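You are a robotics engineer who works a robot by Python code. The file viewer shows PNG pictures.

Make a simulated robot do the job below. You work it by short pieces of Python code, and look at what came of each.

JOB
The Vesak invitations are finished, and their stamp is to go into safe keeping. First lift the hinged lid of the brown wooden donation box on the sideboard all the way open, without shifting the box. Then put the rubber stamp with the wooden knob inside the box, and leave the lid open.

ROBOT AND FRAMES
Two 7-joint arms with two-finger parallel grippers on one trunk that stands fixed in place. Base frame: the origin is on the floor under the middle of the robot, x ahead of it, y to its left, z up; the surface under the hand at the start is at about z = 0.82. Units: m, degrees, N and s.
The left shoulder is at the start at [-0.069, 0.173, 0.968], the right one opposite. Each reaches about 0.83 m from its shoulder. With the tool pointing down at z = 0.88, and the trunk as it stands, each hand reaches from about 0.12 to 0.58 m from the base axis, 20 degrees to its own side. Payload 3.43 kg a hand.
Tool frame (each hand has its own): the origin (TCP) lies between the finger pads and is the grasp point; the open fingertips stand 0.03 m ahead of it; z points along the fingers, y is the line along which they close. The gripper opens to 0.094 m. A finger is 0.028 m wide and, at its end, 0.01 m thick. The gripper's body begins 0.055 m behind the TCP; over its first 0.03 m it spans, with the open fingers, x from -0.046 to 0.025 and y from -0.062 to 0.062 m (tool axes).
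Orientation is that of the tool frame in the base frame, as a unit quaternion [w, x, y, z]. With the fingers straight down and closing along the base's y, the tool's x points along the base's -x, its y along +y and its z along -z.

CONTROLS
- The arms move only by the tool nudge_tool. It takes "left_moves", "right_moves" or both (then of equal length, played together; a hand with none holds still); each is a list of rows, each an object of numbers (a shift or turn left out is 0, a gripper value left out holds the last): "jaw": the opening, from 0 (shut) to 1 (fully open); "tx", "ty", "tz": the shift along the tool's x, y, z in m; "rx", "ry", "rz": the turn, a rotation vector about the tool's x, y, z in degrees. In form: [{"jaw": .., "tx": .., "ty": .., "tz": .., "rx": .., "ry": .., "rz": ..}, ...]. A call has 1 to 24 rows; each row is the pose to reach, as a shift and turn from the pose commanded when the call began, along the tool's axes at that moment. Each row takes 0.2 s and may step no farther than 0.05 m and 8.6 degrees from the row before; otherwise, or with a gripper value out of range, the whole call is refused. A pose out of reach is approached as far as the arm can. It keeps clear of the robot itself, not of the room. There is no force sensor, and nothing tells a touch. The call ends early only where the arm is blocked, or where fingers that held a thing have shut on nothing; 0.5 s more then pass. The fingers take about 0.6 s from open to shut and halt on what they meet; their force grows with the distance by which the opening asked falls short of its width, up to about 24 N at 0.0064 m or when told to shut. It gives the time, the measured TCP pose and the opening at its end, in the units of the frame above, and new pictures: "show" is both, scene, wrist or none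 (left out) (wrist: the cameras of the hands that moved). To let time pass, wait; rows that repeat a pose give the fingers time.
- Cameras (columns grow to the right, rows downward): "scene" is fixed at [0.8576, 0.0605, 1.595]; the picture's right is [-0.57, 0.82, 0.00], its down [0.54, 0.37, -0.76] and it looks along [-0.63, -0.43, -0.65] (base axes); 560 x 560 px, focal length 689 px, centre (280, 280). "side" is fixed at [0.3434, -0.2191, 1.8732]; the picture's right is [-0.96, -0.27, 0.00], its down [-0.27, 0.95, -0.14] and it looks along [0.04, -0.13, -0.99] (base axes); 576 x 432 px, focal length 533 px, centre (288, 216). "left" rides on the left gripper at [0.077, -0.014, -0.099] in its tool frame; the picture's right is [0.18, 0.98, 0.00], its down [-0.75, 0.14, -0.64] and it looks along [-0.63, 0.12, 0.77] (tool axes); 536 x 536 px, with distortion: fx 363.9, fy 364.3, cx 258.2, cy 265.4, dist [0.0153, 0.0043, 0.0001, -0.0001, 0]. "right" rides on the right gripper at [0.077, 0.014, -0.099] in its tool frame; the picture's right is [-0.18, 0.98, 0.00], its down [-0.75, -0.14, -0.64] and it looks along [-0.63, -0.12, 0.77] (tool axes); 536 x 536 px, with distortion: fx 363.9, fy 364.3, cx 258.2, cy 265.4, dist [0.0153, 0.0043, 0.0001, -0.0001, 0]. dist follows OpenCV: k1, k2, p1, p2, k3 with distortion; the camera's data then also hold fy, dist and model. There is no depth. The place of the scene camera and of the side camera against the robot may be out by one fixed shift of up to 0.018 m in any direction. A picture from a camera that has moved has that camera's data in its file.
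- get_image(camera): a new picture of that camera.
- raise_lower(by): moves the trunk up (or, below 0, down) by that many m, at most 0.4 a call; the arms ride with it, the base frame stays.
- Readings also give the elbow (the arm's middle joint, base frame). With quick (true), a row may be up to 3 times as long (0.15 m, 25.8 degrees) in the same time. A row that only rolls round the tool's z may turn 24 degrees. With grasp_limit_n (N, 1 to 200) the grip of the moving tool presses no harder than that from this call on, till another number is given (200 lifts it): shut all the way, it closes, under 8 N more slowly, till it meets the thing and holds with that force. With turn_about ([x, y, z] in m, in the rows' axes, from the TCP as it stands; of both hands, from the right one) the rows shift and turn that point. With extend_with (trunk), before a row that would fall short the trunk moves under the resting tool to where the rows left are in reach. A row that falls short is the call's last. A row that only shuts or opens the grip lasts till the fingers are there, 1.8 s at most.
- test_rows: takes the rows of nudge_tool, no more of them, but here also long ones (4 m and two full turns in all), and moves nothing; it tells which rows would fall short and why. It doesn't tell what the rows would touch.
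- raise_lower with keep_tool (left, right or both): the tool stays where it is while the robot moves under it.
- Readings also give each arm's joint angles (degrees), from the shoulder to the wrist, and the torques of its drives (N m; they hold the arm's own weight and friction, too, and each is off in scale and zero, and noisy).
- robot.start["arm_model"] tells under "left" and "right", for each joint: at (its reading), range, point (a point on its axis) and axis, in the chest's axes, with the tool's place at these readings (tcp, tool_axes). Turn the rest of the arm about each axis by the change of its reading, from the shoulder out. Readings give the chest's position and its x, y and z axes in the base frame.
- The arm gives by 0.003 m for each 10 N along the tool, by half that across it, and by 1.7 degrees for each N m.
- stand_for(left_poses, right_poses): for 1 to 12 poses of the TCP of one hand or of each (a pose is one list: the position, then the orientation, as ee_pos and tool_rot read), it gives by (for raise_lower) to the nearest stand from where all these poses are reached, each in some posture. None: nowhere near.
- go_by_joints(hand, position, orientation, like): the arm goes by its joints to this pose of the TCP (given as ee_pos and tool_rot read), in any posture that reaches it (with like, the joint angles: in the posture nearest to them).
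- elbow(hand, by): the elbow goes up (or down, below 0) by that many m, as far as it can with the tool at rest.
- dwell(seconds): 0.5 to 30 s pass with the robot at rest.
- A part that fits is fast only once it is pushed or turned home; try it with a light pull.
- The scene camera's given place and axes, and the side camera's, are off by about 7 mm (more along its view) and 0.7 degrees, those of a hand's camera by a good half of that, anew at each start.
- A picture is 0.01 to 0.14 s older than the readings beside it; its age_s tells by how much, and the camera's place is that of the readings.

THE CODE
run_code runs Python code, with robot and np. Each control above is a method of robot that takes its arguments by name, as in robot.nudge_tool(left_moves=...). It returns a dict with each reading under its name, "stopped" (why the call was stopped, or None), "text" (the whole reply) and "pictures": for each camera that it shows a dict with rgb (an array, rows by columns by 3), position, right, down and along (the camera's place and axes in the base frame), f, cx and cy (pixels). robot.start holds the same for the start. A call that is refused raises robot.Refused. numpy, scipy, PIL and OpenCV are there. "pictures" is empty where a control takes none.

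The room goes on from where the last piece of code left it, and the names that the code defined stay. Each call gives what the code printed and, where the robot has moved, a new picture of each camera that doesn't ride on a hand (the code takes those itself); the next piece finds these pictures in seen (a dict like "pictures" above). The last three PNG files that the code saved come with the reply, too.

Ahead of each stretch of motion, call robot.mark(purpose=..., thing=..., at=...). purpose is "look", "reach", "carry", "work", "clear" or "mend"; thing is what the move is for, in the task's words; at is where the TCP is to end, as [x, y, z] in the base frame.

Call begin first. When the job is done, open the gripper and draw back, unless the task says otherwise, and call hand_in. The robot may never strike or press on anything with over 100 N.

Request:
begin()

```text
The code runs in /workdir/runs/start0.
time: 0.0
left_ee_pos: [0.2929, -0.0507, 1.1717]
left_tool_rot: [0.0, 0.001, 1.0, 0.0]
left_width: 0.0939
left_joint angles: [-55.5, 28.0, -6.9, 51.7, -18.0, 108.6, 42.8]
left_joint torques: [-4.39, -10.62, 1.67, -5.13, 0.0, 0.11, 0.0]
left_elbow: [0.0853, 0.1273, 1.2533]
right_ee_pos: [0.2382, -0.3569, 1.2181]
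right_tool_rot: [0.0, 0.0, 1.0, 0.0]
right_width: 0.0938
right_joint angles: [24.0, -4.5, 20.1, 56.9, -19.3, 114.6, -15.6]
right_joint torques: [-1.92, -8.81, 2.02, -5.1, 0.05, 0.09, -0.05]
right_elbow: [-0.006, -0.2771, 1.2705]
trunk travel left (down, up): [-0.247, 0.089]
chest position: [-0.0986, 0.0002, 0.9733]
chest axes: [[0.9863, -0.0002, -0.1649], [0.0002, 1.0, 0.0], [0.1649, 0.0, 0.9863]]
at 0 s; pictures: scene, side
```

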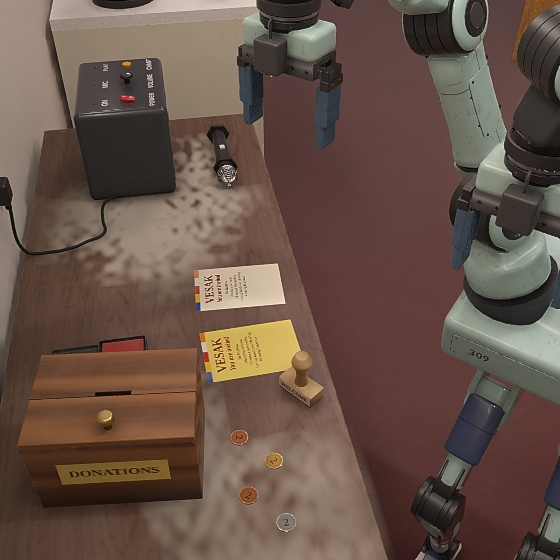

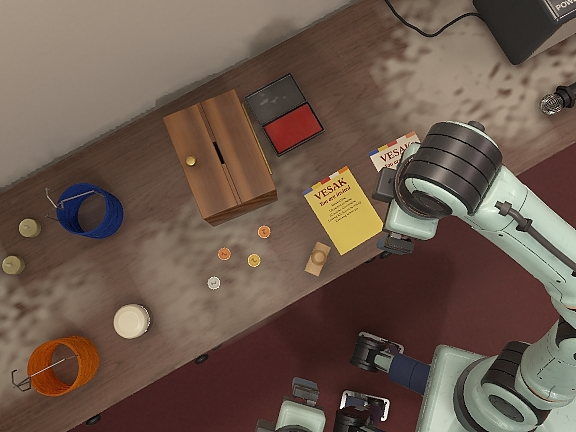

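```python
import numpy as np, cv2
from PIL import Image
print(robot.start.keys())
print(robot.start['arm_model'])
P={}
for c in ['scene','side','left','right']:
    r=robot.get_image(camera=c)
    p=r['pictures'][c]; P[c]=p
    print(c,{k:v for k,v in p.items() if k!='rgb'})
def save(im,name,box=None,s=1):
    I=Image.fromarray(im)
    if box: I=I.crop(box)
    I=I.resize((int(I.width*s),int(I.height*s)),Image.BICUBIC); I.save(name)
save(P['scene']['rgb'],'a.png',(0,300,350,560),3)
save(P['side']['rgb'],'b.png',(140,60,380,310),4)
save(np.hstack([P['left']['rgb'],P['right']['rgb']]),'c.png')
```

```text
dict_keys(['stopped', 'text', 'time', 'left_ee_pos', 'left_tool_rot', 'left_width', 'left_joint angles', 'left_joint torques', 'left_elbow', 'right_ee_pos', 'right_tool_rot', 'right_width', 'right_joint angles', 'right_joint torques', 'right_elbow', 'trunk travel left (down, up)', 'chest position', 'chest axes', 'pictures', 'arm_model'])
{'left': {'at': [-55.47, 27.98, -6.94, 51.7, -17.97, 108.58, 42.83], 'range': [[-129.0, 129.0], [-84.0, 118.0], [-147.0, 147.0], [2.0, 147.0], [-164.0, 164.0], [-115.0, 115.0], [-172.0, 172.0]], 'point': [[0.03, 0.1192, -0.1485], [0.03, 0.1734, 0.0], [0.0557, 0.1676, 0.0931], [0.1369, 0.1266, 0.3026], [0.1915, 0.0805, 0.375], [0.3196, -0.0499, 0.4617], [0.3311, -0.0499, 0.3927]], 'axis': [[0.0, 0.3429, 0.9394], [0.8238, 0.5325, -0.1944], [-0.266, 0.0603, -0.9621], [0.7573, 0.6306, -0.1698], [-0.633, 0.6445, -0.4289], [0.6707, 0.7332, 0.1121], [-0.1649, 0.0, 0.9863]], 'slides': [False, False, False, False, False, False, False], 'tcp': [0.3534, -0.0499, 0.2596], 'tool_axes': [[-0.9863, 0.0002, -0.1649], [0.0002, 1.0, 0.0001], [0.1649, 0.0, -0.9863]]}, 'right': {'at': [24.04, -4.5, 20.14, 56.94, -19.33, 114.61, -15.56], 'range': [[-129.0, 129.0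], [-84.0, 118.0], [-147.0, 147.0], [2.0, 147.0], [-164.0, 164.0], [-115.0, 115.0], [-172.0, 172.0]], 'point': [[0.03, -0.1192, -0.1485], [0.03, -0.1734, 0.0], [0.0231, -0.2036, 0.0916], [0.0422, -0.2771, 0.3071], [0.0965, -0.3079, 0.3873], [0.2573, -0.3573, 0.4997], [0.2689, -0.3573, 0.4307]], 'axis': [[0.0, 0.3429, -0.9394], [0.4074, 0.8579, 0.3132], [-0.0717, -0.3118, 0.9475], [0.0691, 0.9461, 0.3166], [0.7949, -0.2439, 0.5556], [0.2647, 0.9633, 0.0443], [0.1655, -0.0001, -0.9862]], 'slides': [False, False, False, False, False, False, False], 'tcp': [0.2913, -0.3573, 0.2976], 'tool_axes': [[-0.9862, 0.0001, -0.1655], [0.0001, 1.0, -0.0001], [0.1655, -0.0001, -0.9862]]}}
scene {'position': array([0.8576, 0.0605, 1.595 ]), 'right': array([-0.5658,  0.8245,  0.    ]), 'down': array([ 0.5374,  0.3688, -0.7584]), 'along': array([-0.6254, -0.4291, -0.6518]), 'f': 689.3, 'cx': 280.0, 'cy': 280.0, 'age_s': 0.068}
side {'position': array([ 0.3434, -0.2191,  1.8732]), 'right': array([-0.9622, -0.2722,  0.    ]), 'down': array([-0.2697,  0.9533, -0.1357]), 'along': array([ 0.0369, -0.1306, -0.9907]), 'f': 532.9, 'cx': 288.0, 'cy': 216.0, 'age_s': 0.071}
left {'position': array([ 0.2153, -0.0656,  1.2695]), 'right': array([-1.834e-01,  9.831e-01,  2.000e-04]), 'down': array([0.7529, 0.1402, 0.643 ]), 'along': array([ 0.6321,  0.118 , -0.7658]), 'f': 363.9, 'cx': 258.2, 'cy': 265.4, 'fy': 364.3, 'dist': array([ 0.0153,  0.0043,  0.0001, -0.0001,  0.    ]), 'model': 'radial', 'age_s': 0.03}
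right {'position': array([ 0.1611, -0.3423,  1.3169]), 'right': array([1.842e-01, 9.829e-01, 2.000e-04]), 'down': array([ 0.7541, -0.1415,  0.6413]), 'along': array([ 0.6304, -0.118 , -0.7672]), 'f': 363.9, 'cx': 258.2, 'cy': 265.4, 'fy': 364.3, 'dist': array([ 0.0153,  0.0043,  0.0001, -0.0001,  0.    ]), 'model': 'radial', 'age_s': 0.021}
at 0 s; pictures: a.png, b.png, c.png
```

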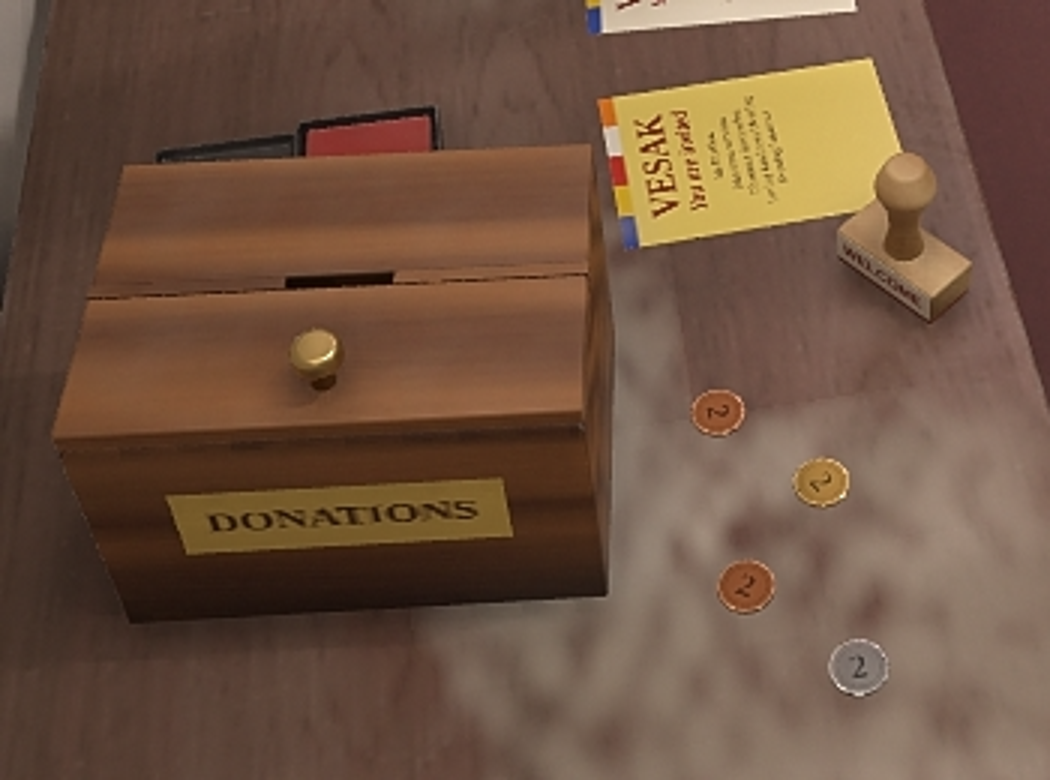

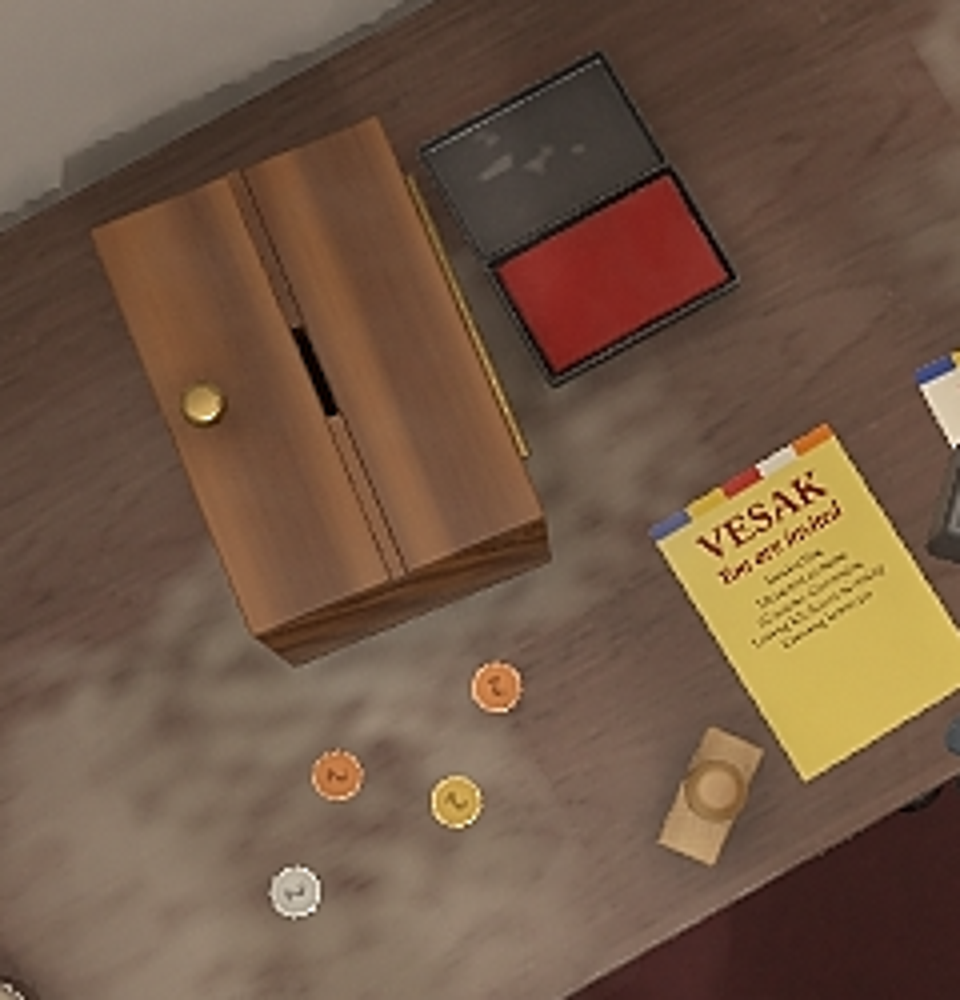

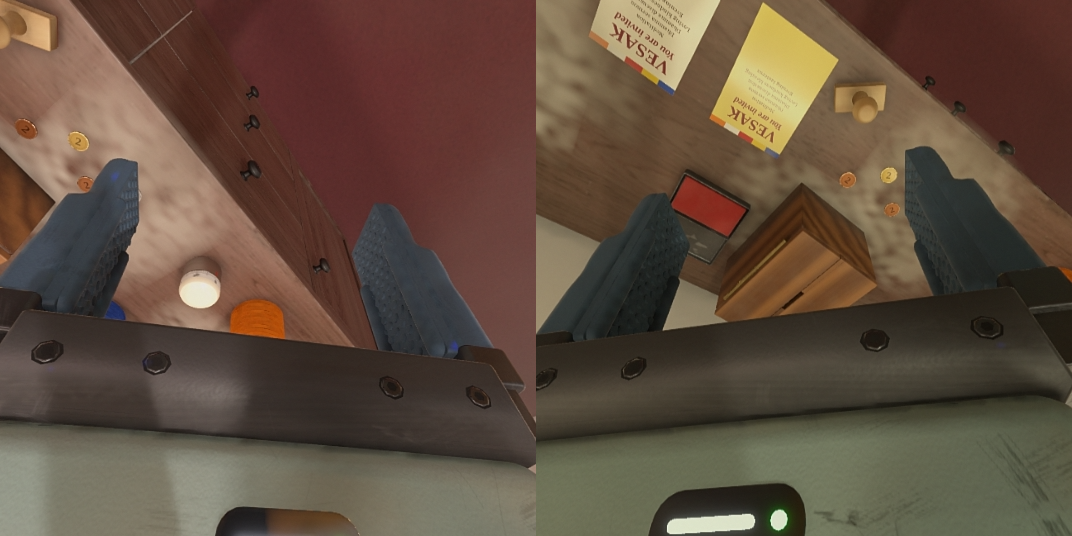

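```python
def grid(im,name,box,s,step=10):
    I=np.array(Image.fromarray(im).crop(box).resize((int((box[2]-box[0])*s),int((box[3]-box[1])*s)),Image.BICUBIC)).copy()
    for x in range((box[0]//step+1)*step,box[2],step):
        X=int((x+.5-box[0])*s); cv2.line(I,(X,0),(X,8),(0,255,255),1)
        if x%(2*step)==0: cv2.putText(I,str(x),(X-12,20),0,0.4,(0,255,255),1)
    for y in range((box[1]//step+1)*step,box[3],step):
        Y=int((y+.5-box[1])*s); cv2.line(I,(0,Y),(8,Y),(0,255,255),1)
        if y%(2*step)==0: cv2.putText(I,str(y),(10,Y+4),0,0.4,(0,255,255),1)
    Image.fromarray(I).save(name)
grid(P['right']['rgb'],'a.png',(120,60,380,330),4)
grid(P['left']['rgb'],'b.png',(0,0,260,330),3)
grid(P['scene']['rgb'],'c.png',(0,0,560,560),2,20)
```

```text
at 0 s; pictures: a.png, b.png, c.png
```

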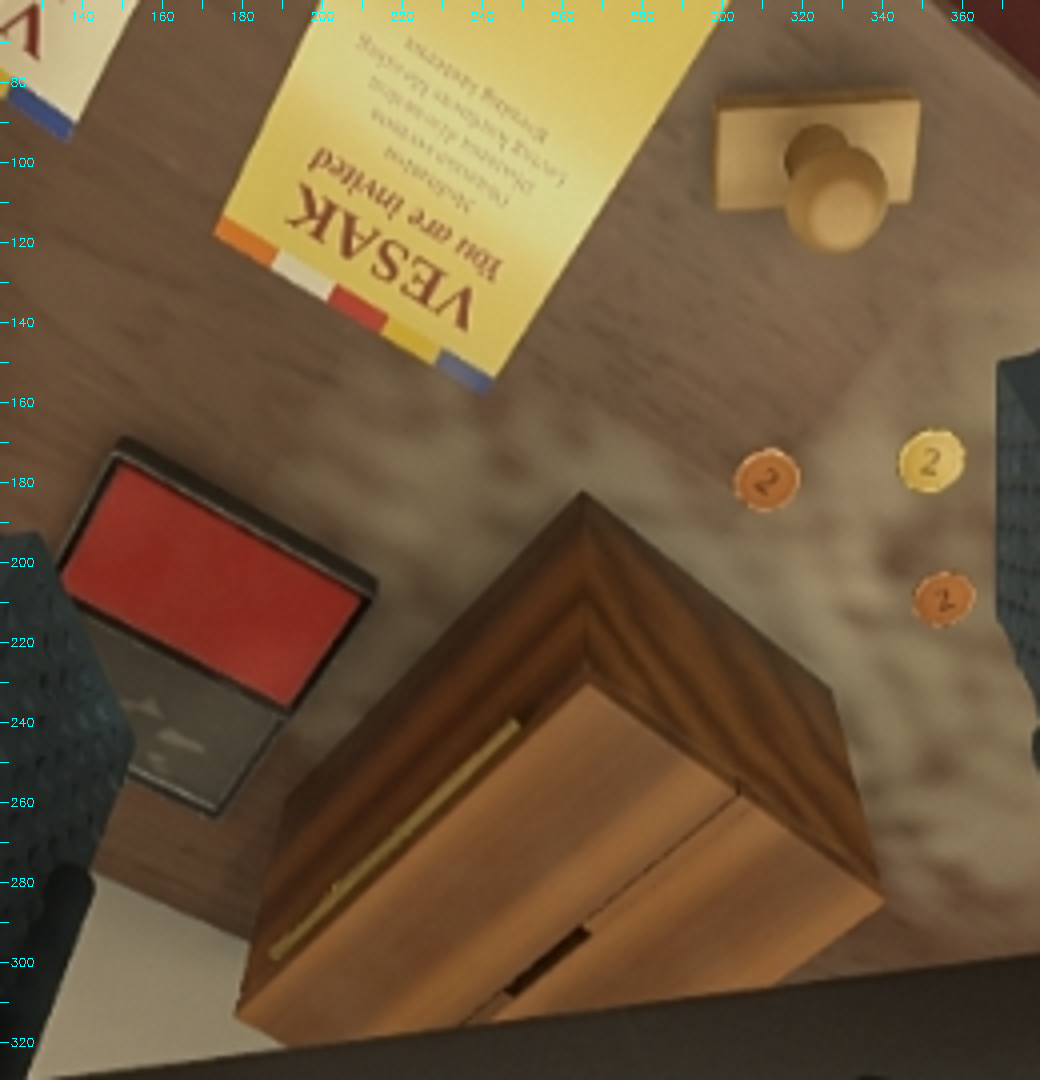

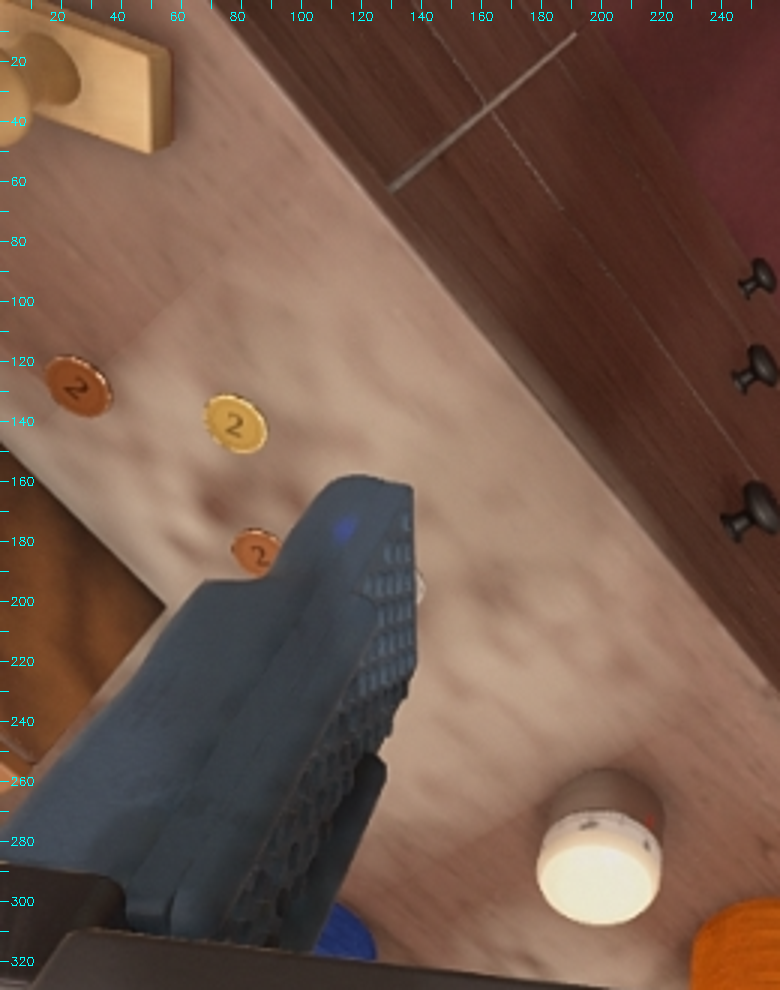

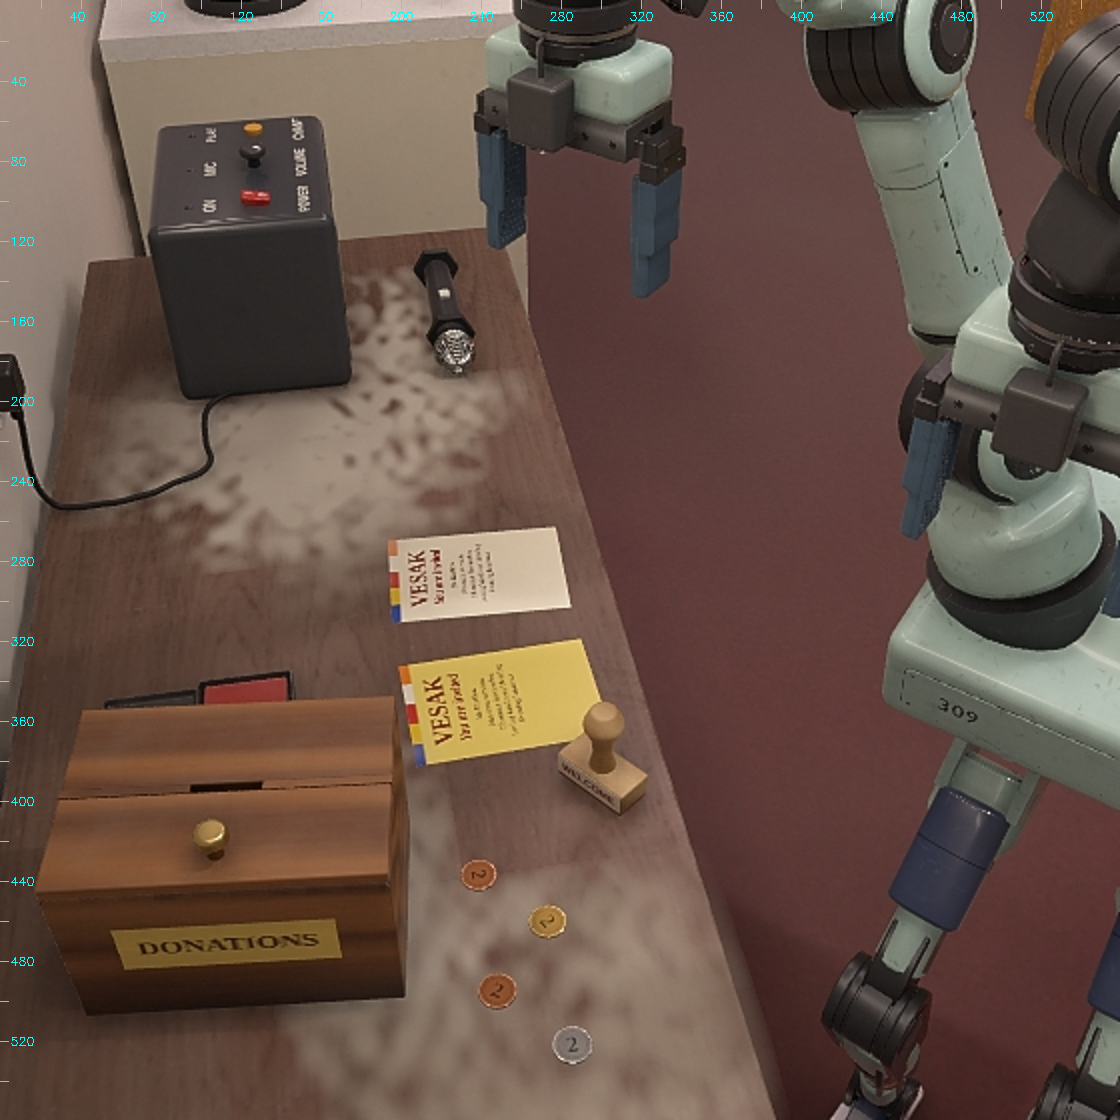

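```python
from scipy.spatial.transform import Rotation as R
from scipy.optimize import least_squares
np.set_printoptions(precision=4,suppress=True,linewidth=150)
def proj(p,X,d=None):
    M=np.array([p['right'],p['down'],p['along']]); c=np.array(p['position'])
    if d is not None:
        M=M@R.from_rotvec(d[3:]).as_matrix().T; c=c+d[:3]
    v=(np.atleast_2d(X)-c)@M.T
    x=v[:,0]/v[:,2]; y=v[:,1]/v[:,2]
    if 'dist' in p:
        k=p['dist']; r2=x*x+y*y; g=1+k[0]*r2+k[1]*r2*r2
        x,y=x*g+2*k[2]*x*y+k[3]*(r2+2*x*x), y*g+k[2]*(r2+2*y*y)+2*k[3]*x*y
    return np.stack([p['f']*x+p['cx'],p.get('fy',p['f'])*y+p['cy']],1).squeeze()
def conv(d,o,s): return {k:(o[0]+v[0]/s-.5,o[1]+v[1]/s-.5) for k,v in d.items()}
obs={}
obs['scene']=conv(dict(A=(718,412),B=(821,481),C=(746,586),D=(858,667),yb=(626,249),yo=(598,99),wb=(589,34),H1=(590,145),H2=(124,166),F1=(582,412),F2=(54,437),bF1=(607,595),K=(317,351),S=(905,183),s1=(838,236),s4=(932,298),s3=(971,264)),(0,300),3)
obs['side']=conv(dict(A=(497,686),B=(456,801),C=(337,774),D=(296,891),yb=(649,530),yo=(828,424),wb=(915,372),H1=(544,516),H2=(377,116),F1=(254,634),F2=(93,232),bF1=(297,665),bH1=(551,558),K=(203,404),S=(717,790),s1=(711,728),s2=(765,750),s3=(714,865),s4=(659,843),h1=(525,456),h2=(411,176)),(140,60),4)
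obs['right']=conv(dict(A=(767,480),B=(932,461),C=(944,599),yb=(487,394),yo=(214,233),wb=(68,142),H1=(589,684),H2=(236,1015),F1=(884,902),bH1=(583,491),bF1=(832,689),S=(837,200),s2=(718,108),s3=(920,100),s4=(910,201),s1=(717,210),h1=(518,722),h2=(273,957)),(120,60),4)
obs['left']=conv(dict(A=(78,386),B=(235,423),C=(258,553),bF1=(166,606),s3=(152,56),s4=(151,153)),(0,0),3)
def bundle(obs,P,flat=('A','B','C','D','yb','yo','wb','bF1','bH1')):
    cams=list(obs); names=sorted({k for c in cams for k in obs[c]})
    names=[n for n in names if sum(n in obs[c] for c in cams)>1]
    x0=np.concatenate([np.zeros(6*len(cams)),np.tile([.45,-.35,.85],len(names)),[.82]])
    def un(x): return {c:x[6*i:6*i+6] for i,c in enumerate(cams)},{n:x[6*len(cams)+3*i:][:3] for i,n in enumerate(names)}
    def res(x):
        D,X=un(x); r=[]
        for c in cams:
            fixed=c in('scene','side')
            r+=list(D[c][:3]/(0.009 if fixed else .003))+list(D[c][3:]/np.radians(.5 if fixed else .3))
            for n in obs[c]:
                if n in X: r+=list((proj(P[c],X[n],D[c])-obs[c][n])/.5)
        for n in flat:
            if n in X: r.append((X[n][2]-x[-1]-(0.002 if n in 'ABCD' else 0))/.0007)
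        return np.array(r)
    s=least_squares(res,x0); D,X=un(s.x)
    print('cost',s.cost,'table',s.x[-1])
    for c in cams: print(c,D[c][:3],np.degrees(D[c][3:]),'maxres',max((float(np.abs(proj(P[c],X[n],D[c])-obs[c][n]).max().round(2)),n) for n in obs[c] if n in X))
    return D,X
D,X=bundle(obs,P)
for n in X: print(n,X[n])
```

```text
cost 12.828251043283363 table 0.8136806939273517
scene [ 0.0007 -0.0026  0.0009] [ 0.1025 -0.469   0.1967] maxres (0.37, 'H1')
side [ 0.0007 -0.0065 -0.0014] [ 0.4764 -0.1535 -0.1121] maxres (0.6, 's1')
right [ 0.0009  0.0001 -0.0001] [-0.2927  0.0182 -0.2231] maxres (0.48, 's1')
left [-0.0011  0.0009  0.0001] [0.1165 0.2014 0.198 ] maxres (0.43, 'bF1')
A [ 0.424  -0.3138  0.8154]
B [ 0.4276 -0.2535  0.8156]
C [ 0.488  -0.2504  0.8155]
D [ 0.492  -0.19    0.8156]
F1 [ 0.5244 -0.2961  0.9431]
F2 [ 0.6465 -0.4515  0.9442]
H1 [ 0.4156 -0.382   0.9432]
H2 [ 0.5384 -0.5381  0.9439]
K [ 0.5705 -0.3855  0.9636]
S [ 0.3072 -0.2895  0.8783]
bF1 [ 0.5243 -0.2965  0.814 ]
bH1 [ 0.4162 -0.3829  0.8137]
h1 [ 0.4319 -0.4076  0.934 ]
h2 [ 0.517  -0.5174  0.9377]
s1 [ 0.318  -0.3212  0.8311]
s2 [ 0.2885 -0.3178  0.8315]
s3 [ 0.2978 -0.2571  0.8325]
s4 [ 0.3264 -0.2612  0.8343]
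wb [ 0.2643 -0.5245  0.8137]
yb [ 0.3721 -0.4101  0.8138]
yo [ 0.3    -0.4877  0.8138]
at 0 s; pictures: none, as the robot has not moved
```

```python
grid(P['scene']['rgb'],'a.png',(80,395,135,450),14)
grid(P['scene']['rgb'],'b.png',(220,0,360,160),6)
grid(P['side']['rgb'],'c.png',(250,100,576,432),3)
u=(X['F1']-X['H1']+X['F2']-X['H2']); u[2]=0; u/=np.linalg.norm(u)
v=(X['H2']-X['H1']+X['F2']-X['F1']); v[2]=0; v/=np.linalg.norm(v)
print(np.degrees(np.arctan2(u[1],u[0])),np.degrees(np.arctan2(v[1],v[0]))+90)
az=np.radians(38.3); u=np.array([np.cos(az),np.sin(az),0]); v=np.array([np.sin(az),-np.cos(az),0]); Z=np.array([0,0,1.])
C=(X['F1']+X['F2']+X['H1']+X['H2'])/4
for n in ['F1','F2','H1','H2','K','h1','h2']: print(n,np.array([u,v,Z])@(X[n]-C))
def q2R(q): return R.from_quat([q[1],q[2],q[3],q[0]])
def R2q(r): q=r.as_quat(); return [float(q[3]),float(q[0]),float(q[1]),float(q[2])]
def toolR(zd,yd):
    zd=zd/np.linalg.norm(zd); yd=yd-zd*(yd@zd); yd/=np.linalg.norm(yd)
    return R.from_matrix(np.array([np.cross(yd,zd),yd,zd]).T)
def rows_from(p0,R0,poses):
    out=[]
    for p,r,j in poses:
        t=R0.inv().apply(p-p0); w=np.degrees((R0.inv()*r).as_rotvec())
        d=dict(tx=t[0],ty=t[1],tz=t[2],rx=w[0],ry=w[1],rz=w[2])
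        if j is not None: d['jaw']=j
        out.append({k:float(x) for k,x in d.items()})
    return out
st=robot.start
p0=np.array(st['right_ee_pos']); R0=q2R(st['right_tool_rot'])
Hh=C-u*0.0725; Hh[2]=0.9355
print(np.cross(u,Z),v)
for tilt in (30,40,50):
    t=np.radians(tilt); zd=v*np.sin(t)-Z*np.cos(t); Rg=toolR(zd,u)
    pg=X['K']-zd*0.02
    poses=[(pg-zd*.07,Rg,None),(pg,Rg,None)]
    for a in range(10,121,10):
        Q=R.from_rotvec(v*np.radians(a)); poses.append((Hh+Q.apply(pg-Hh),Q*Rg,None))
    r=robot.test_rows(right_moves=rows_from(p0,R0,poses)); print(tilt,r['text'])
```

```text
38.49960695824877 38.168258414667505
F1 [ 0.0695 -0.0991 -0.0005]
F2 [0.069  0.0986 0.0006]
H1 [-0.0691 -0.0991 -0.0004]
H2 [-0.0695  0.0996  0.0003]
K [ 0.0503 -0.0003  0.02  ]
h1 [-0.0722 -0.0688 -0.0096]
h2 [-0.0735  0.07   -0.0059]
[ 0.6198 -0.7848  0.    ] [ 0.6198 -0.7848  0.    ]
30 every row is in reach
40 every row is in reach
50 every row is in reach
at 0 s; pictures: scene, side, a.png, b.png, c.png
```

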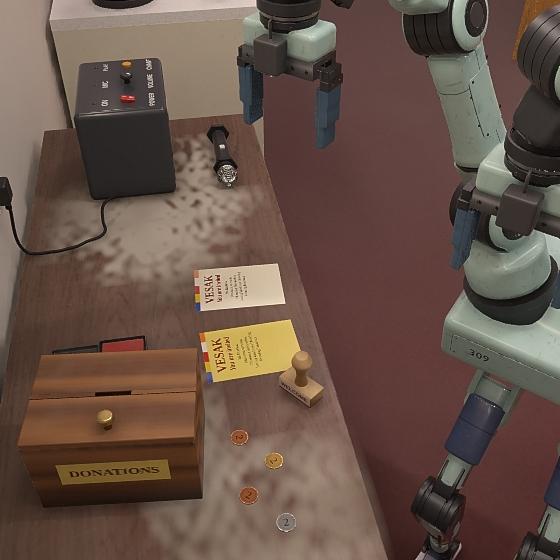

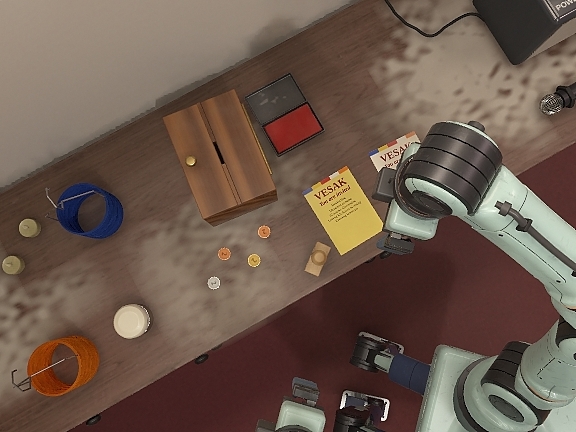

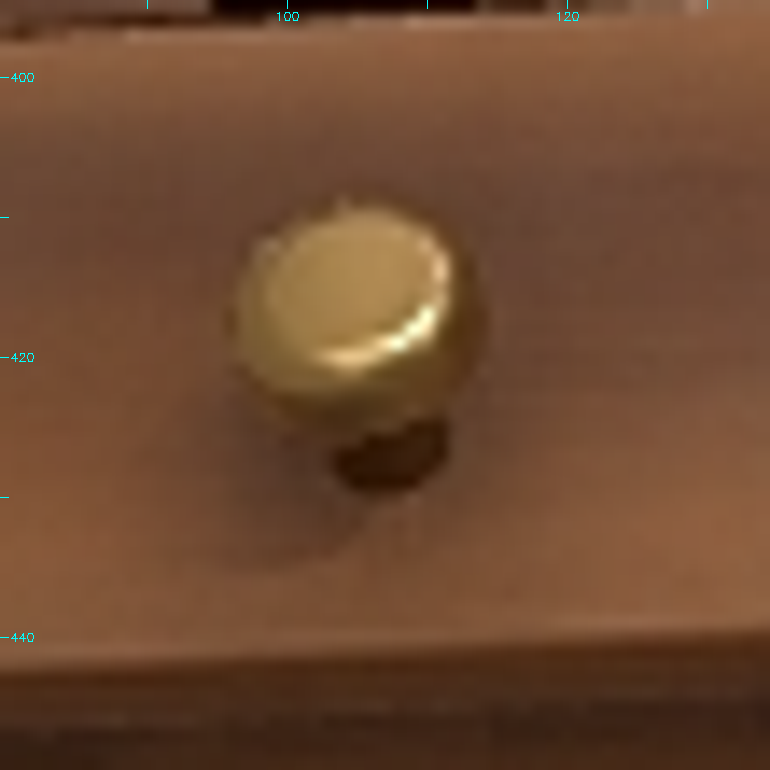

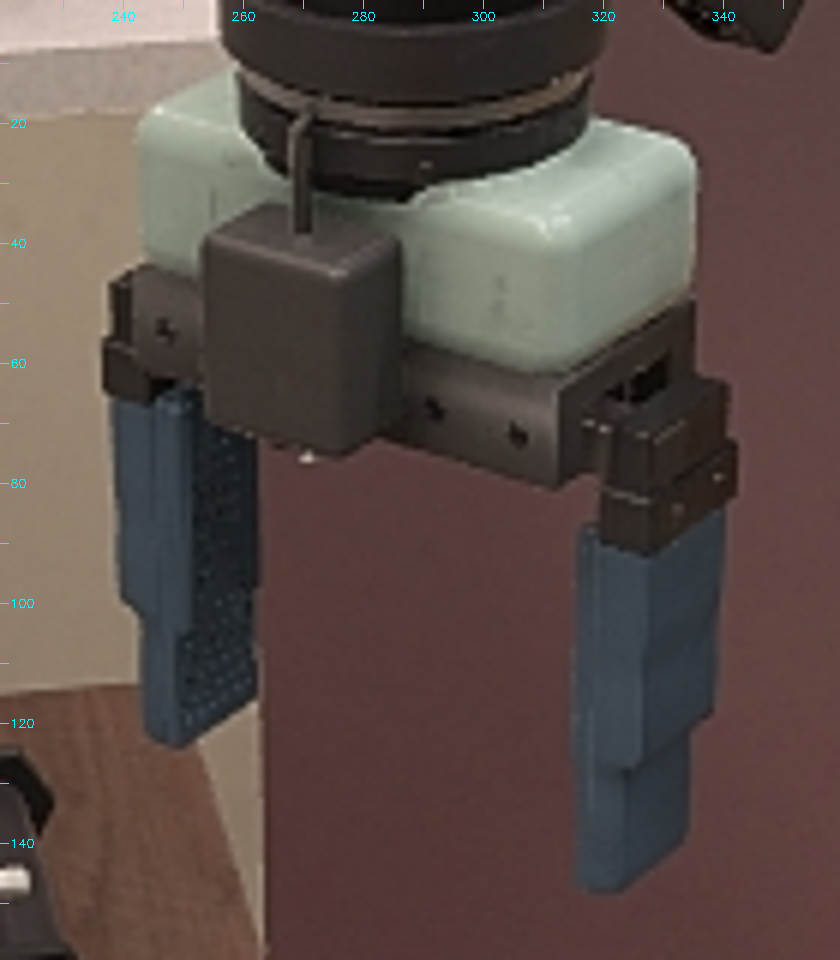

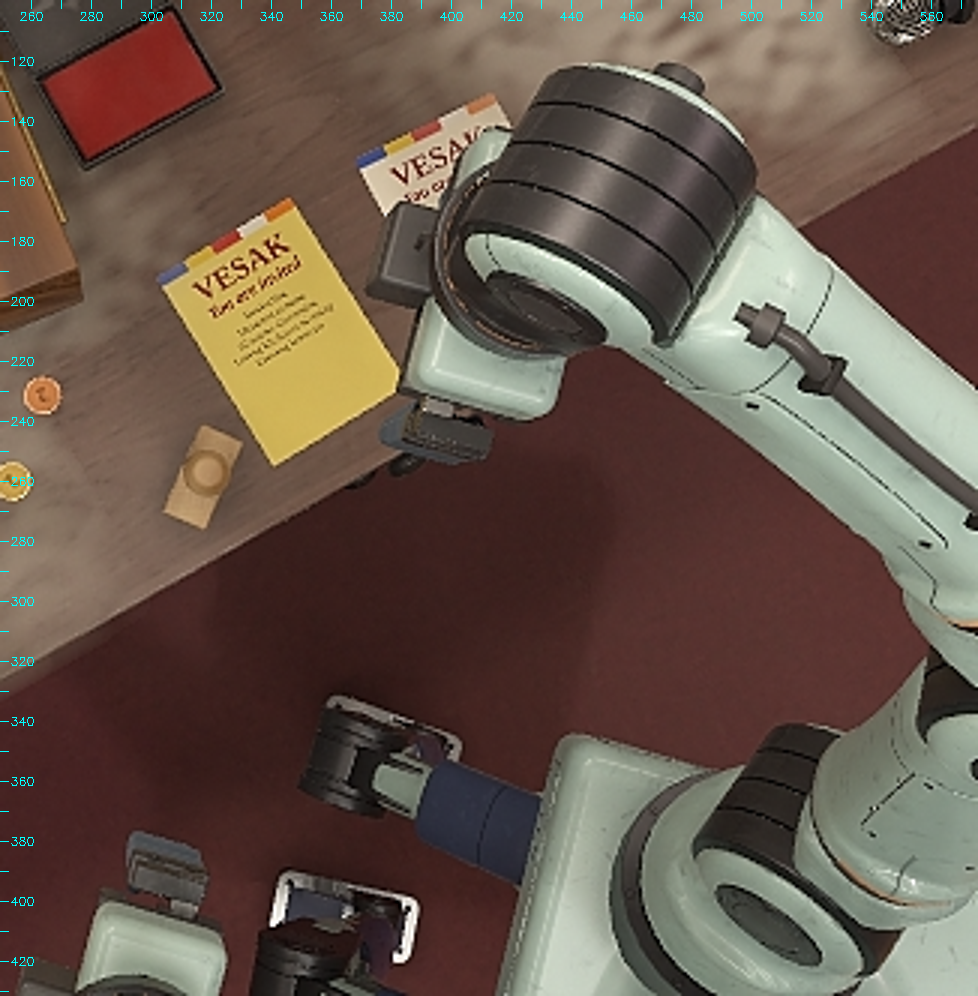

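```python
from scipy.spatial.transform import Slerp
cmd=[p0.copy(),R0]; last={}
def play(poses,**kw):
    global last
    r=robot.nudge_tool(right_moves=rows_from(cmd[0],cmd[1],poses),**kw)
    last=r
    print(r['text'])
    if r['stopped'] is None: cmd[0]=np.array(poses[-1][0]); cmd[1]=poses[-1][1]
    else: cmd[0]=np.array(r['right_ee_pos']); cmd[1]=q2R(r['right_tool_rot'])
    print('err',np.array(r['right_ee_pos'])-poses[-1][0],np.degrees((q2R(r['right_tool_rot'])*poses[-1][1].inv()).as_rotvec()))
    return r
def ease(n): s=np.arange(1,n+1)/n; return s*s*(3-2*s)
def bez(pts,s):
    pts=[np.array(p,float) for p in pts]
    while len(pts)>1: pts=[a+(b-a)*s for a,b in zip(pts,pts[1:])]
    return pts[0]
def path(ctrl,R1,n,j0=None,j1=None):
    sl=Slerp([0,1],R.concatenate([cmd[1],R1]))
    return [(bez([cmd[0]]+list(ctrl),s),sl(min(s,1)),None if j1 is None else j0+(j1-j0)*s) for s in ease(n)]
def steps(poses):
    ps=[(cmd[0],cmd[1],0)]+poses
    return max(np.linalg.norm(a[0]-b[0]) for a,b in zip(ps,ps[1:])),max(np.degrees((a[1].inv()*b[1]).magnitude()) for a,b in zip(ps,ps[1:]))
t=np.radians(30); zd=v*np.sin(t)-Z*np.cos(t); Rg=toolR(zd,u)
pg=X['K']-zd*0.02
pre=pg-zd*0.05
poses=path([pre-zd*0.12,pre],Rg,16,1.0,0.5)
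print(steps(poses),robot.test_rows(right_moves=rows_from(*cmd,poses))['text'])
robot.mark(purpose='reach',thing='knob of the donation box lid',at=[float(x) for x in pg])
r=play(poses,show='both')
W1=r['pictures']['right']; P1=r['pictures']
grid(W1['rgb'],'a.png',(0,0,536,536),2,20)
print(proj(W1,X['K']))
```

```text
(np.float64(0.03880683705942679), np.float64(5.525872951072402)) every row is in reach
time: 3.6
left_ee_pos: [0.293, -0.0506, 1.1717]
left_tool_rot: [0.0, 0.001, 1.0, 0.0]
left_width: 0.0939
left_joint angles: [-55.5, 28.0, -6.9, 51.7, -18.0, 108.6, 42.8]
left_joint torques: [-4.37, -10.78, 1.9, -5.26, 0.0, 0.1, -0.02]
left_elbow: [0.0853, 0.1273, 1.2533]
right_ee_pos: [0.5486, -0.3575, 1.025]
right_tool_rot: [0.233, 0.421, 0.87, -0.112]
right_width: 0.0481
right_joint angles: [3.0, 38.6, 12.2, 37.6, -52.0, 76.7, 52.7]
right_joint torques: [-5.22, -17.6, 1.99, -5.44, -0.32, -0.36, -0.01]
right_elbow: [0.1939, -0.257, 1.1429]
right joints allow a turn about the tool's z of: [120.0, -220.0]
trunk travel left (down, up): [-0.247, 0.089]
chest position: [-0.0985, 0.0002, 0.9733]
chest axes: [[0.9863, 0.0, -0.165], [0.0, 1.0, 0.0], [0.165, 0.0, 0.9863]]
err [-0.0002  0.0005  0.0008] [ 0.0859 -0.0274  0.0746]
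[259.2101 165.4175]
at 4 s; pictures: scene, side, a.png
```

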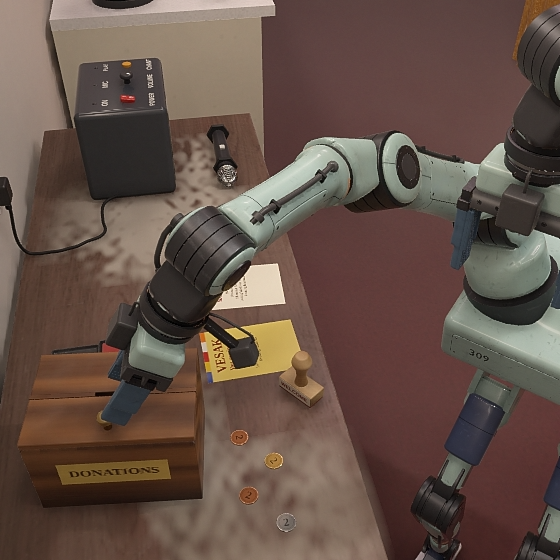

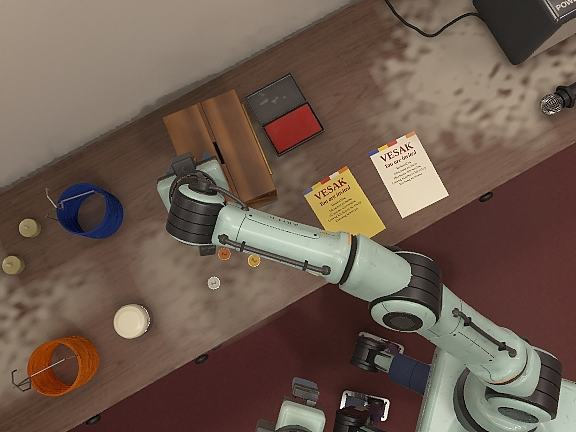

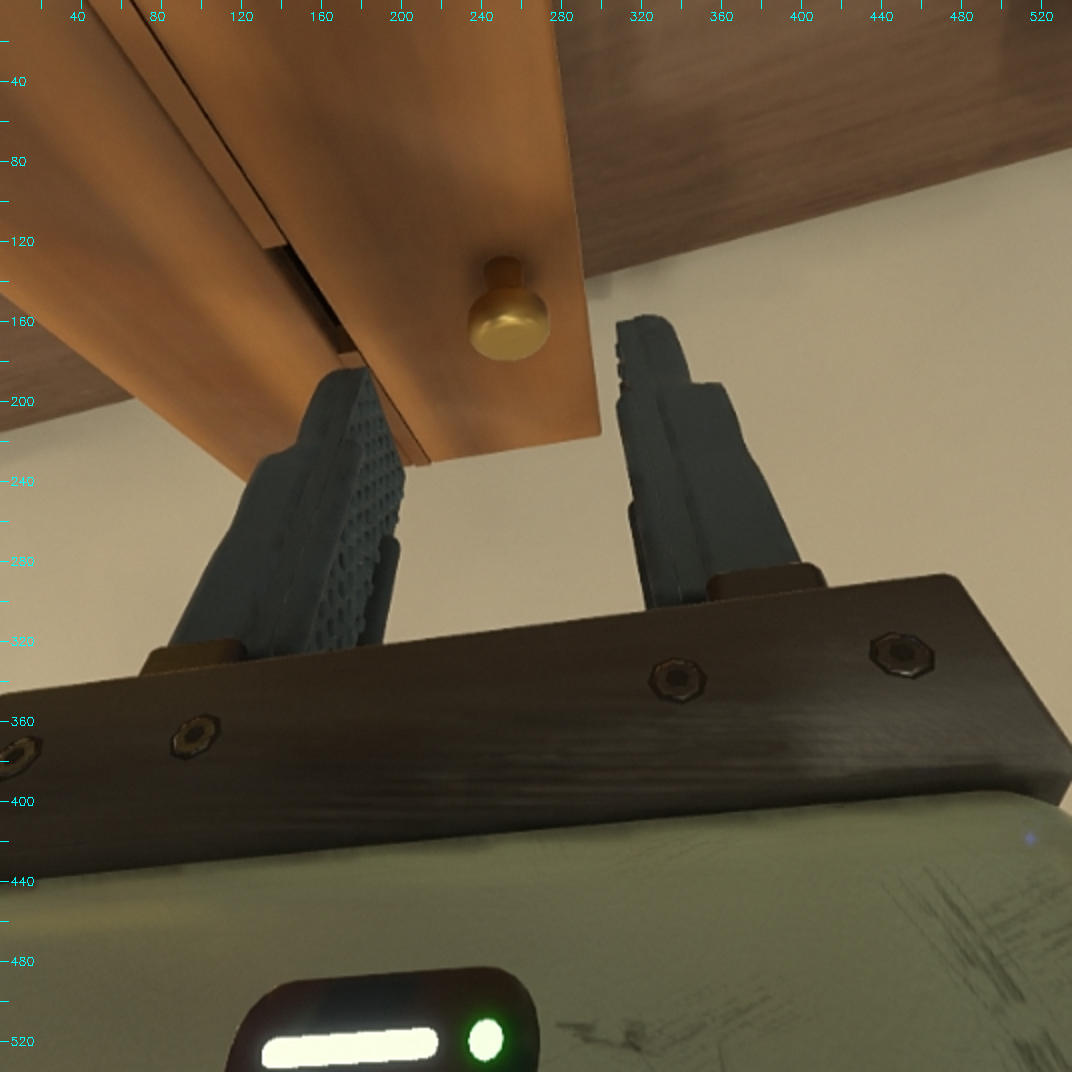

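```python
grid(W1['rgb'],'a.png',(120,100,380,260),4)
grid(P['right']['rgb'],'b.png',(80,120,440,290),3)
grid(P1['scene']['rgb'],'c.png',(80,300,280,450),5)
T1=(np.array(r['right_ee_pos']),q2R(r['right_tool_rot']))
for y in(-.024,.024): print(proj(W1,T1[0]+T1[1].apply([.014,y,.03])),proj(W1,T1[0]+T1[1].apply([-.014,y,.03])))
for y in(-.0469,.0469): print(proj(P['right'],p0+R0.apply([.014,y,.03])),proj(P['right'],p0+R0.apply([-.014,y,.03])))
for y in(-.0469,.0469,.0569): print(proj(P['scene'],p0+R0.apply([.014,y,.03]),D['scene']),proj(P['scene'],p0+R0.apply([-.014,y,.03]),D['scene']))
for y in(.024,.034): print(proj(P['scene'],T1[0]+T1[1].apply([.014,y,.03]),D['scene']),proj(P['scene'],T1[0]+T1[1].apply([-.014,y,.03]),D['scene']))
print(proj(W1,X['F2']))
```

```text
[193.3594 187.6966] [212.2207 244.074 ]
[315.7788 166.5363] [321.2707 227.4336]
[136.0257 199.527 ] [160.8358 253.8058]
[375.5639 158.0963] [374.1864 221.1826]
[265.6187 112.7641] [252.2843 121.7582]
[329.8724 133.9032] [317.2555 143.807 ]
[337.098  136.2803] [324.57   146.2892]
[128.2264 416.4765] [103.4795 409.5659]
[127.2887 423.9506] [102.2739 417.0743]
[301.2401 216.0904]
at 4 s; pictures: a.png, b.png, c.png
```

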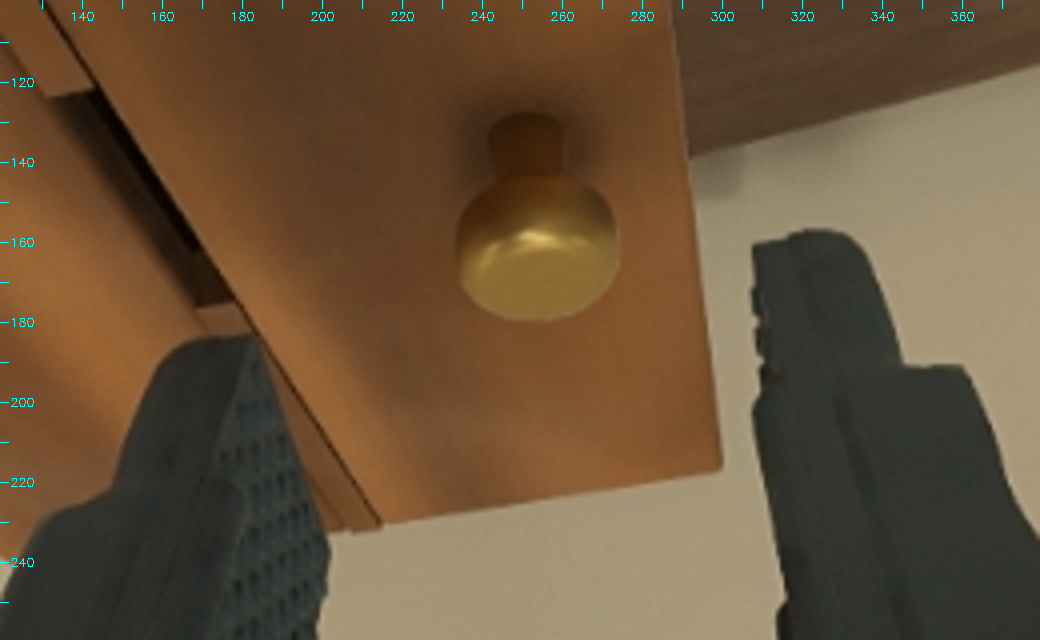

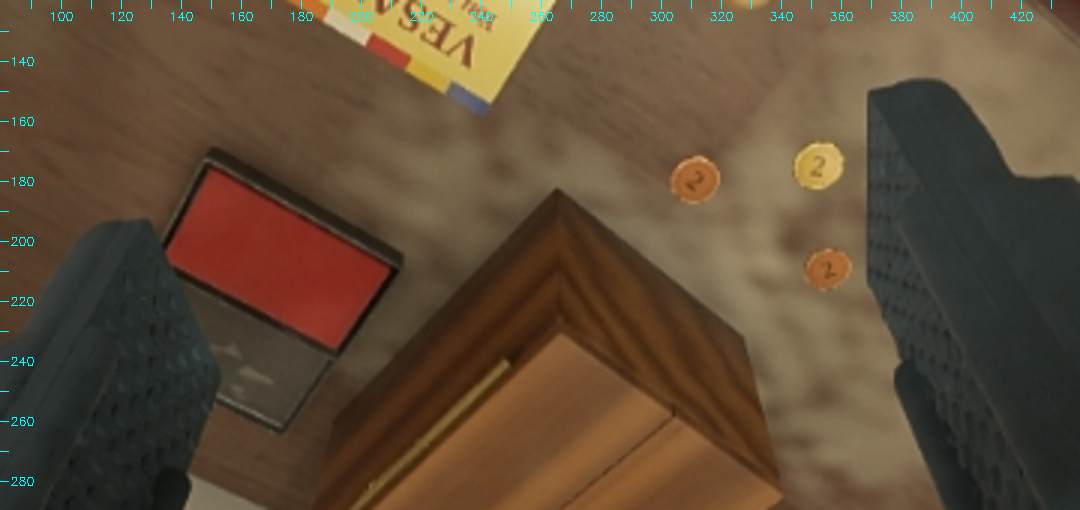

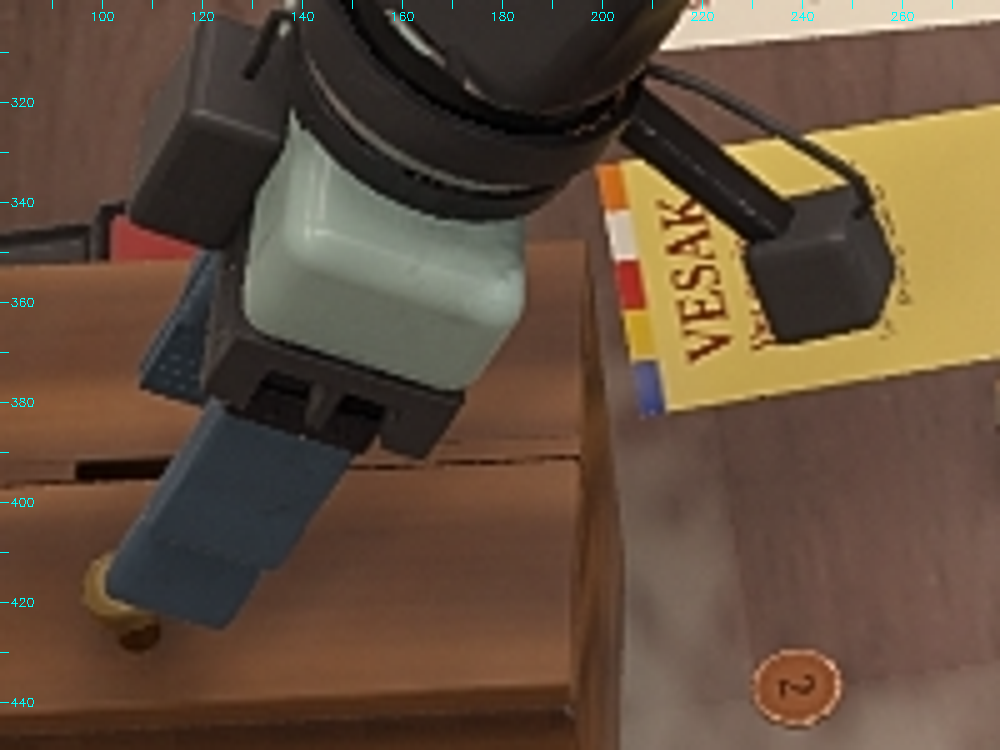

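```python
views=[('scene',P['scene'],None,obs['scene']),('side',P['side'],None,obs['side']),('right',P['right'],R0,obs['right']),('left',P['left'],R0,obs['left']),
 ('right',W1,T1[1],conv(dict(K=(538,247),F2=(723,469)),(120,100),4))]
known=[(4,T1[0]+T1[1].apply([.014,-.024,.03]),(183,182.5)),(4,T1[0]+T1[1].apply([.014,.024,.03]),(307.5,160.5)),(4,T1[0]+T1[1].apply([-.014,-.024,.03]),(202.5,237)),
 (2,p0+R0.apply([.014,-.0469,.03]),(129,192.5)),(2,p0+R0.apply([.014,.0469,.03]),(369,150)),(2,p0+R0.apply([-.014,-.0469,.03]),(153.5,246)),(2,p0+R0.apply([-.014,.0469,.03]),(368.5,214)),
 (0,T1[0]+T1[1].apply([.014,.034,.03]),(124.8,425.5)),(0,T1[0]+T1[1].apply([-.014,.034,.03]),(100,418.3)),(0,T1[0]+T1[1].apply([-.014,-.024,.03]),(107.3,376.5)),
 (0,p0+R0.apply([-.014,.0469,.03]),(315.5,147)),(0,p0+R0.apply([-.014,-.0469,.03]),(250.5,124))]
def dd(Dc,Rt): return Dc if Rt is None else np.concatenate([Rt.apply(Dc[:3]),Rt.apply(Dc[3:])])
def bundle2(views,known,X0,flat=('A','B','C','D','yb','yo','wb','bF1','bH1')):
    cams=['scene','side','right','left']; names=sorted({k for w in views for k in w[3]})
    names=[n for n in names if sum(n in w[3] for w in views)>1]
    x0=np.concatenate([np.zeros(24)]+[X0.get(n,np.array([.45,-.35,.9])) for n in names]+[[.814]])
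    def un(x): return {c:x[6*i:6*i+6] for i,c in enumerate(cams)},{n:x[24+3*i:][:3] for i,n in enumerate(names)}
    def res(x):
        D,X=un(x); r=[]
        for c in cams:
            fixed=c in('scene','side')
            r+=list(D[c][:3]/(0.009 if fixed else .003))+list(D[c][3:]/np.radians(.5 if fixed else .3))
        for c,p,Rt,o in views:
            for n in o:
                if n in X: r+=list((proj(p,X[n],dd(D[c],Rt))-o[n])/(.5 if Rt is None else .8))
        for i,Xk,px in known:
            c,p,Rt,o=views[i]; r+=list((proj(p,Xk,dd(D[c],Rt))-px)/1.5)
        for n in flat:
            if n in X: r.append((X[n][2]-x[-1]-(0.002 if n in 'ABCD' else 0))/.0007)
        return np.array(r)
    s=least_squares(res,x0); D,X=un(s.x)
    print('cost',s.cost,'table',s.x[-1])
    for c in cams: print(c,D[c][:3],np.degrees(D[c][3:]))
    for i,Xk,px in known:
        c,p,Rt,o=views[i]; print(i,proj(p,Xk,dd(D[c],Rt))-px)
    return D,X
D,X=bundle2(views,known,X)
for n in X: print(n,X[n])
C=(X['F1']+X['F2']+X['H1']+X['H2'])/4
for n in ['F1','F2','H1','H2','K','h1','h2']: print(n,np.array([u,v,Z])@(X[n]-C))
```

```text
cost 19.97042846876946 table 0.8196239999158322
scene [-0.002  -0.0023  0.0014] [ 0.1162 -0.4351  0.1906]
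side [ 0.0003 -0.0046 -0.0036] [ 0.5042 -0.2007 -0.1083]
right [-0.0031  0.0037 -0.001 ] [0.3327 0.0184 0.2199]
left [ 0.0003  0.0014 -0.0007] [-0.1109  0.0595 -0.2202]
4 [ 1.8868 -1.8132]
4 [-0.0073 -1.4857]
4 [2.5002 1.03  ]
2 [-1.3561  0.2197]
2 [-1.4377  0.296 ]
2 [0.1749 1.8673]
2 [-1.1248  0.7023]
0 [0.1749 0.4759]
0 [-0.1143  0.8055]
0 [-0.6037  0.9098]
0 [-0.0004 -1.6888]
0 [ 0.0165 -0.8539]
A [ 0.4238 -0.3107  0.8214]
B [ 0.4274 -0.251   0.8216]
C [ 0.4874 -0.2477  0.8214]
D [ 0.4912 -0.1878  0.8216]
F1 [ 0.5232 -0.2933  0.9474]
F2 [ 0.6447 -0.4474  0.9498]
H1 [ 0.4154 -0.3785  0.9482]
H2 [ 0.5374 -0.5334  0.9488]
K [ 0.569  -0.3824  0.9672]
S [ 0.308  -0.2867  0.884 ]
bF1 [ 0.5232 -0.2937  0.8197]
bH1 [ 0.416  -0.3795  0.8196]
h1 [ 0.4316 -0.4036  0.9388]
h2 [ 0.5161 -0.5126  0.9423]
s1 [ 0.3183 -0.3179  0.8368]
s2 [ 0.2894 -0.3147  0.8377]
s3 [ 0.2987 -0.2545  0.8388]
s4 [ 0.327  -0.2584  0.8402]
wb [ 0.2653 -0.5197  0.8197]
yb [ 0.3723 -0.4064  0.8198]
yo [ 0.3007 -0.4832  0.8198]
F1 [ 0.0688 -0.0984 -0.0011]
F2 [0.0686 0.0979 0.0012]
H1 [-0.0686 -0.0983 -0.0003]
H2 [-0.0689  0.0988  0.0002]
K [ 0.0495 -0.0001  0.0187]
h1 [-0.0715 -0.0686 -0.0097]
h2 [-0.0727  0.0693 -0.0063]
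at 4 s; pictures: none, as the robot has not moved
```

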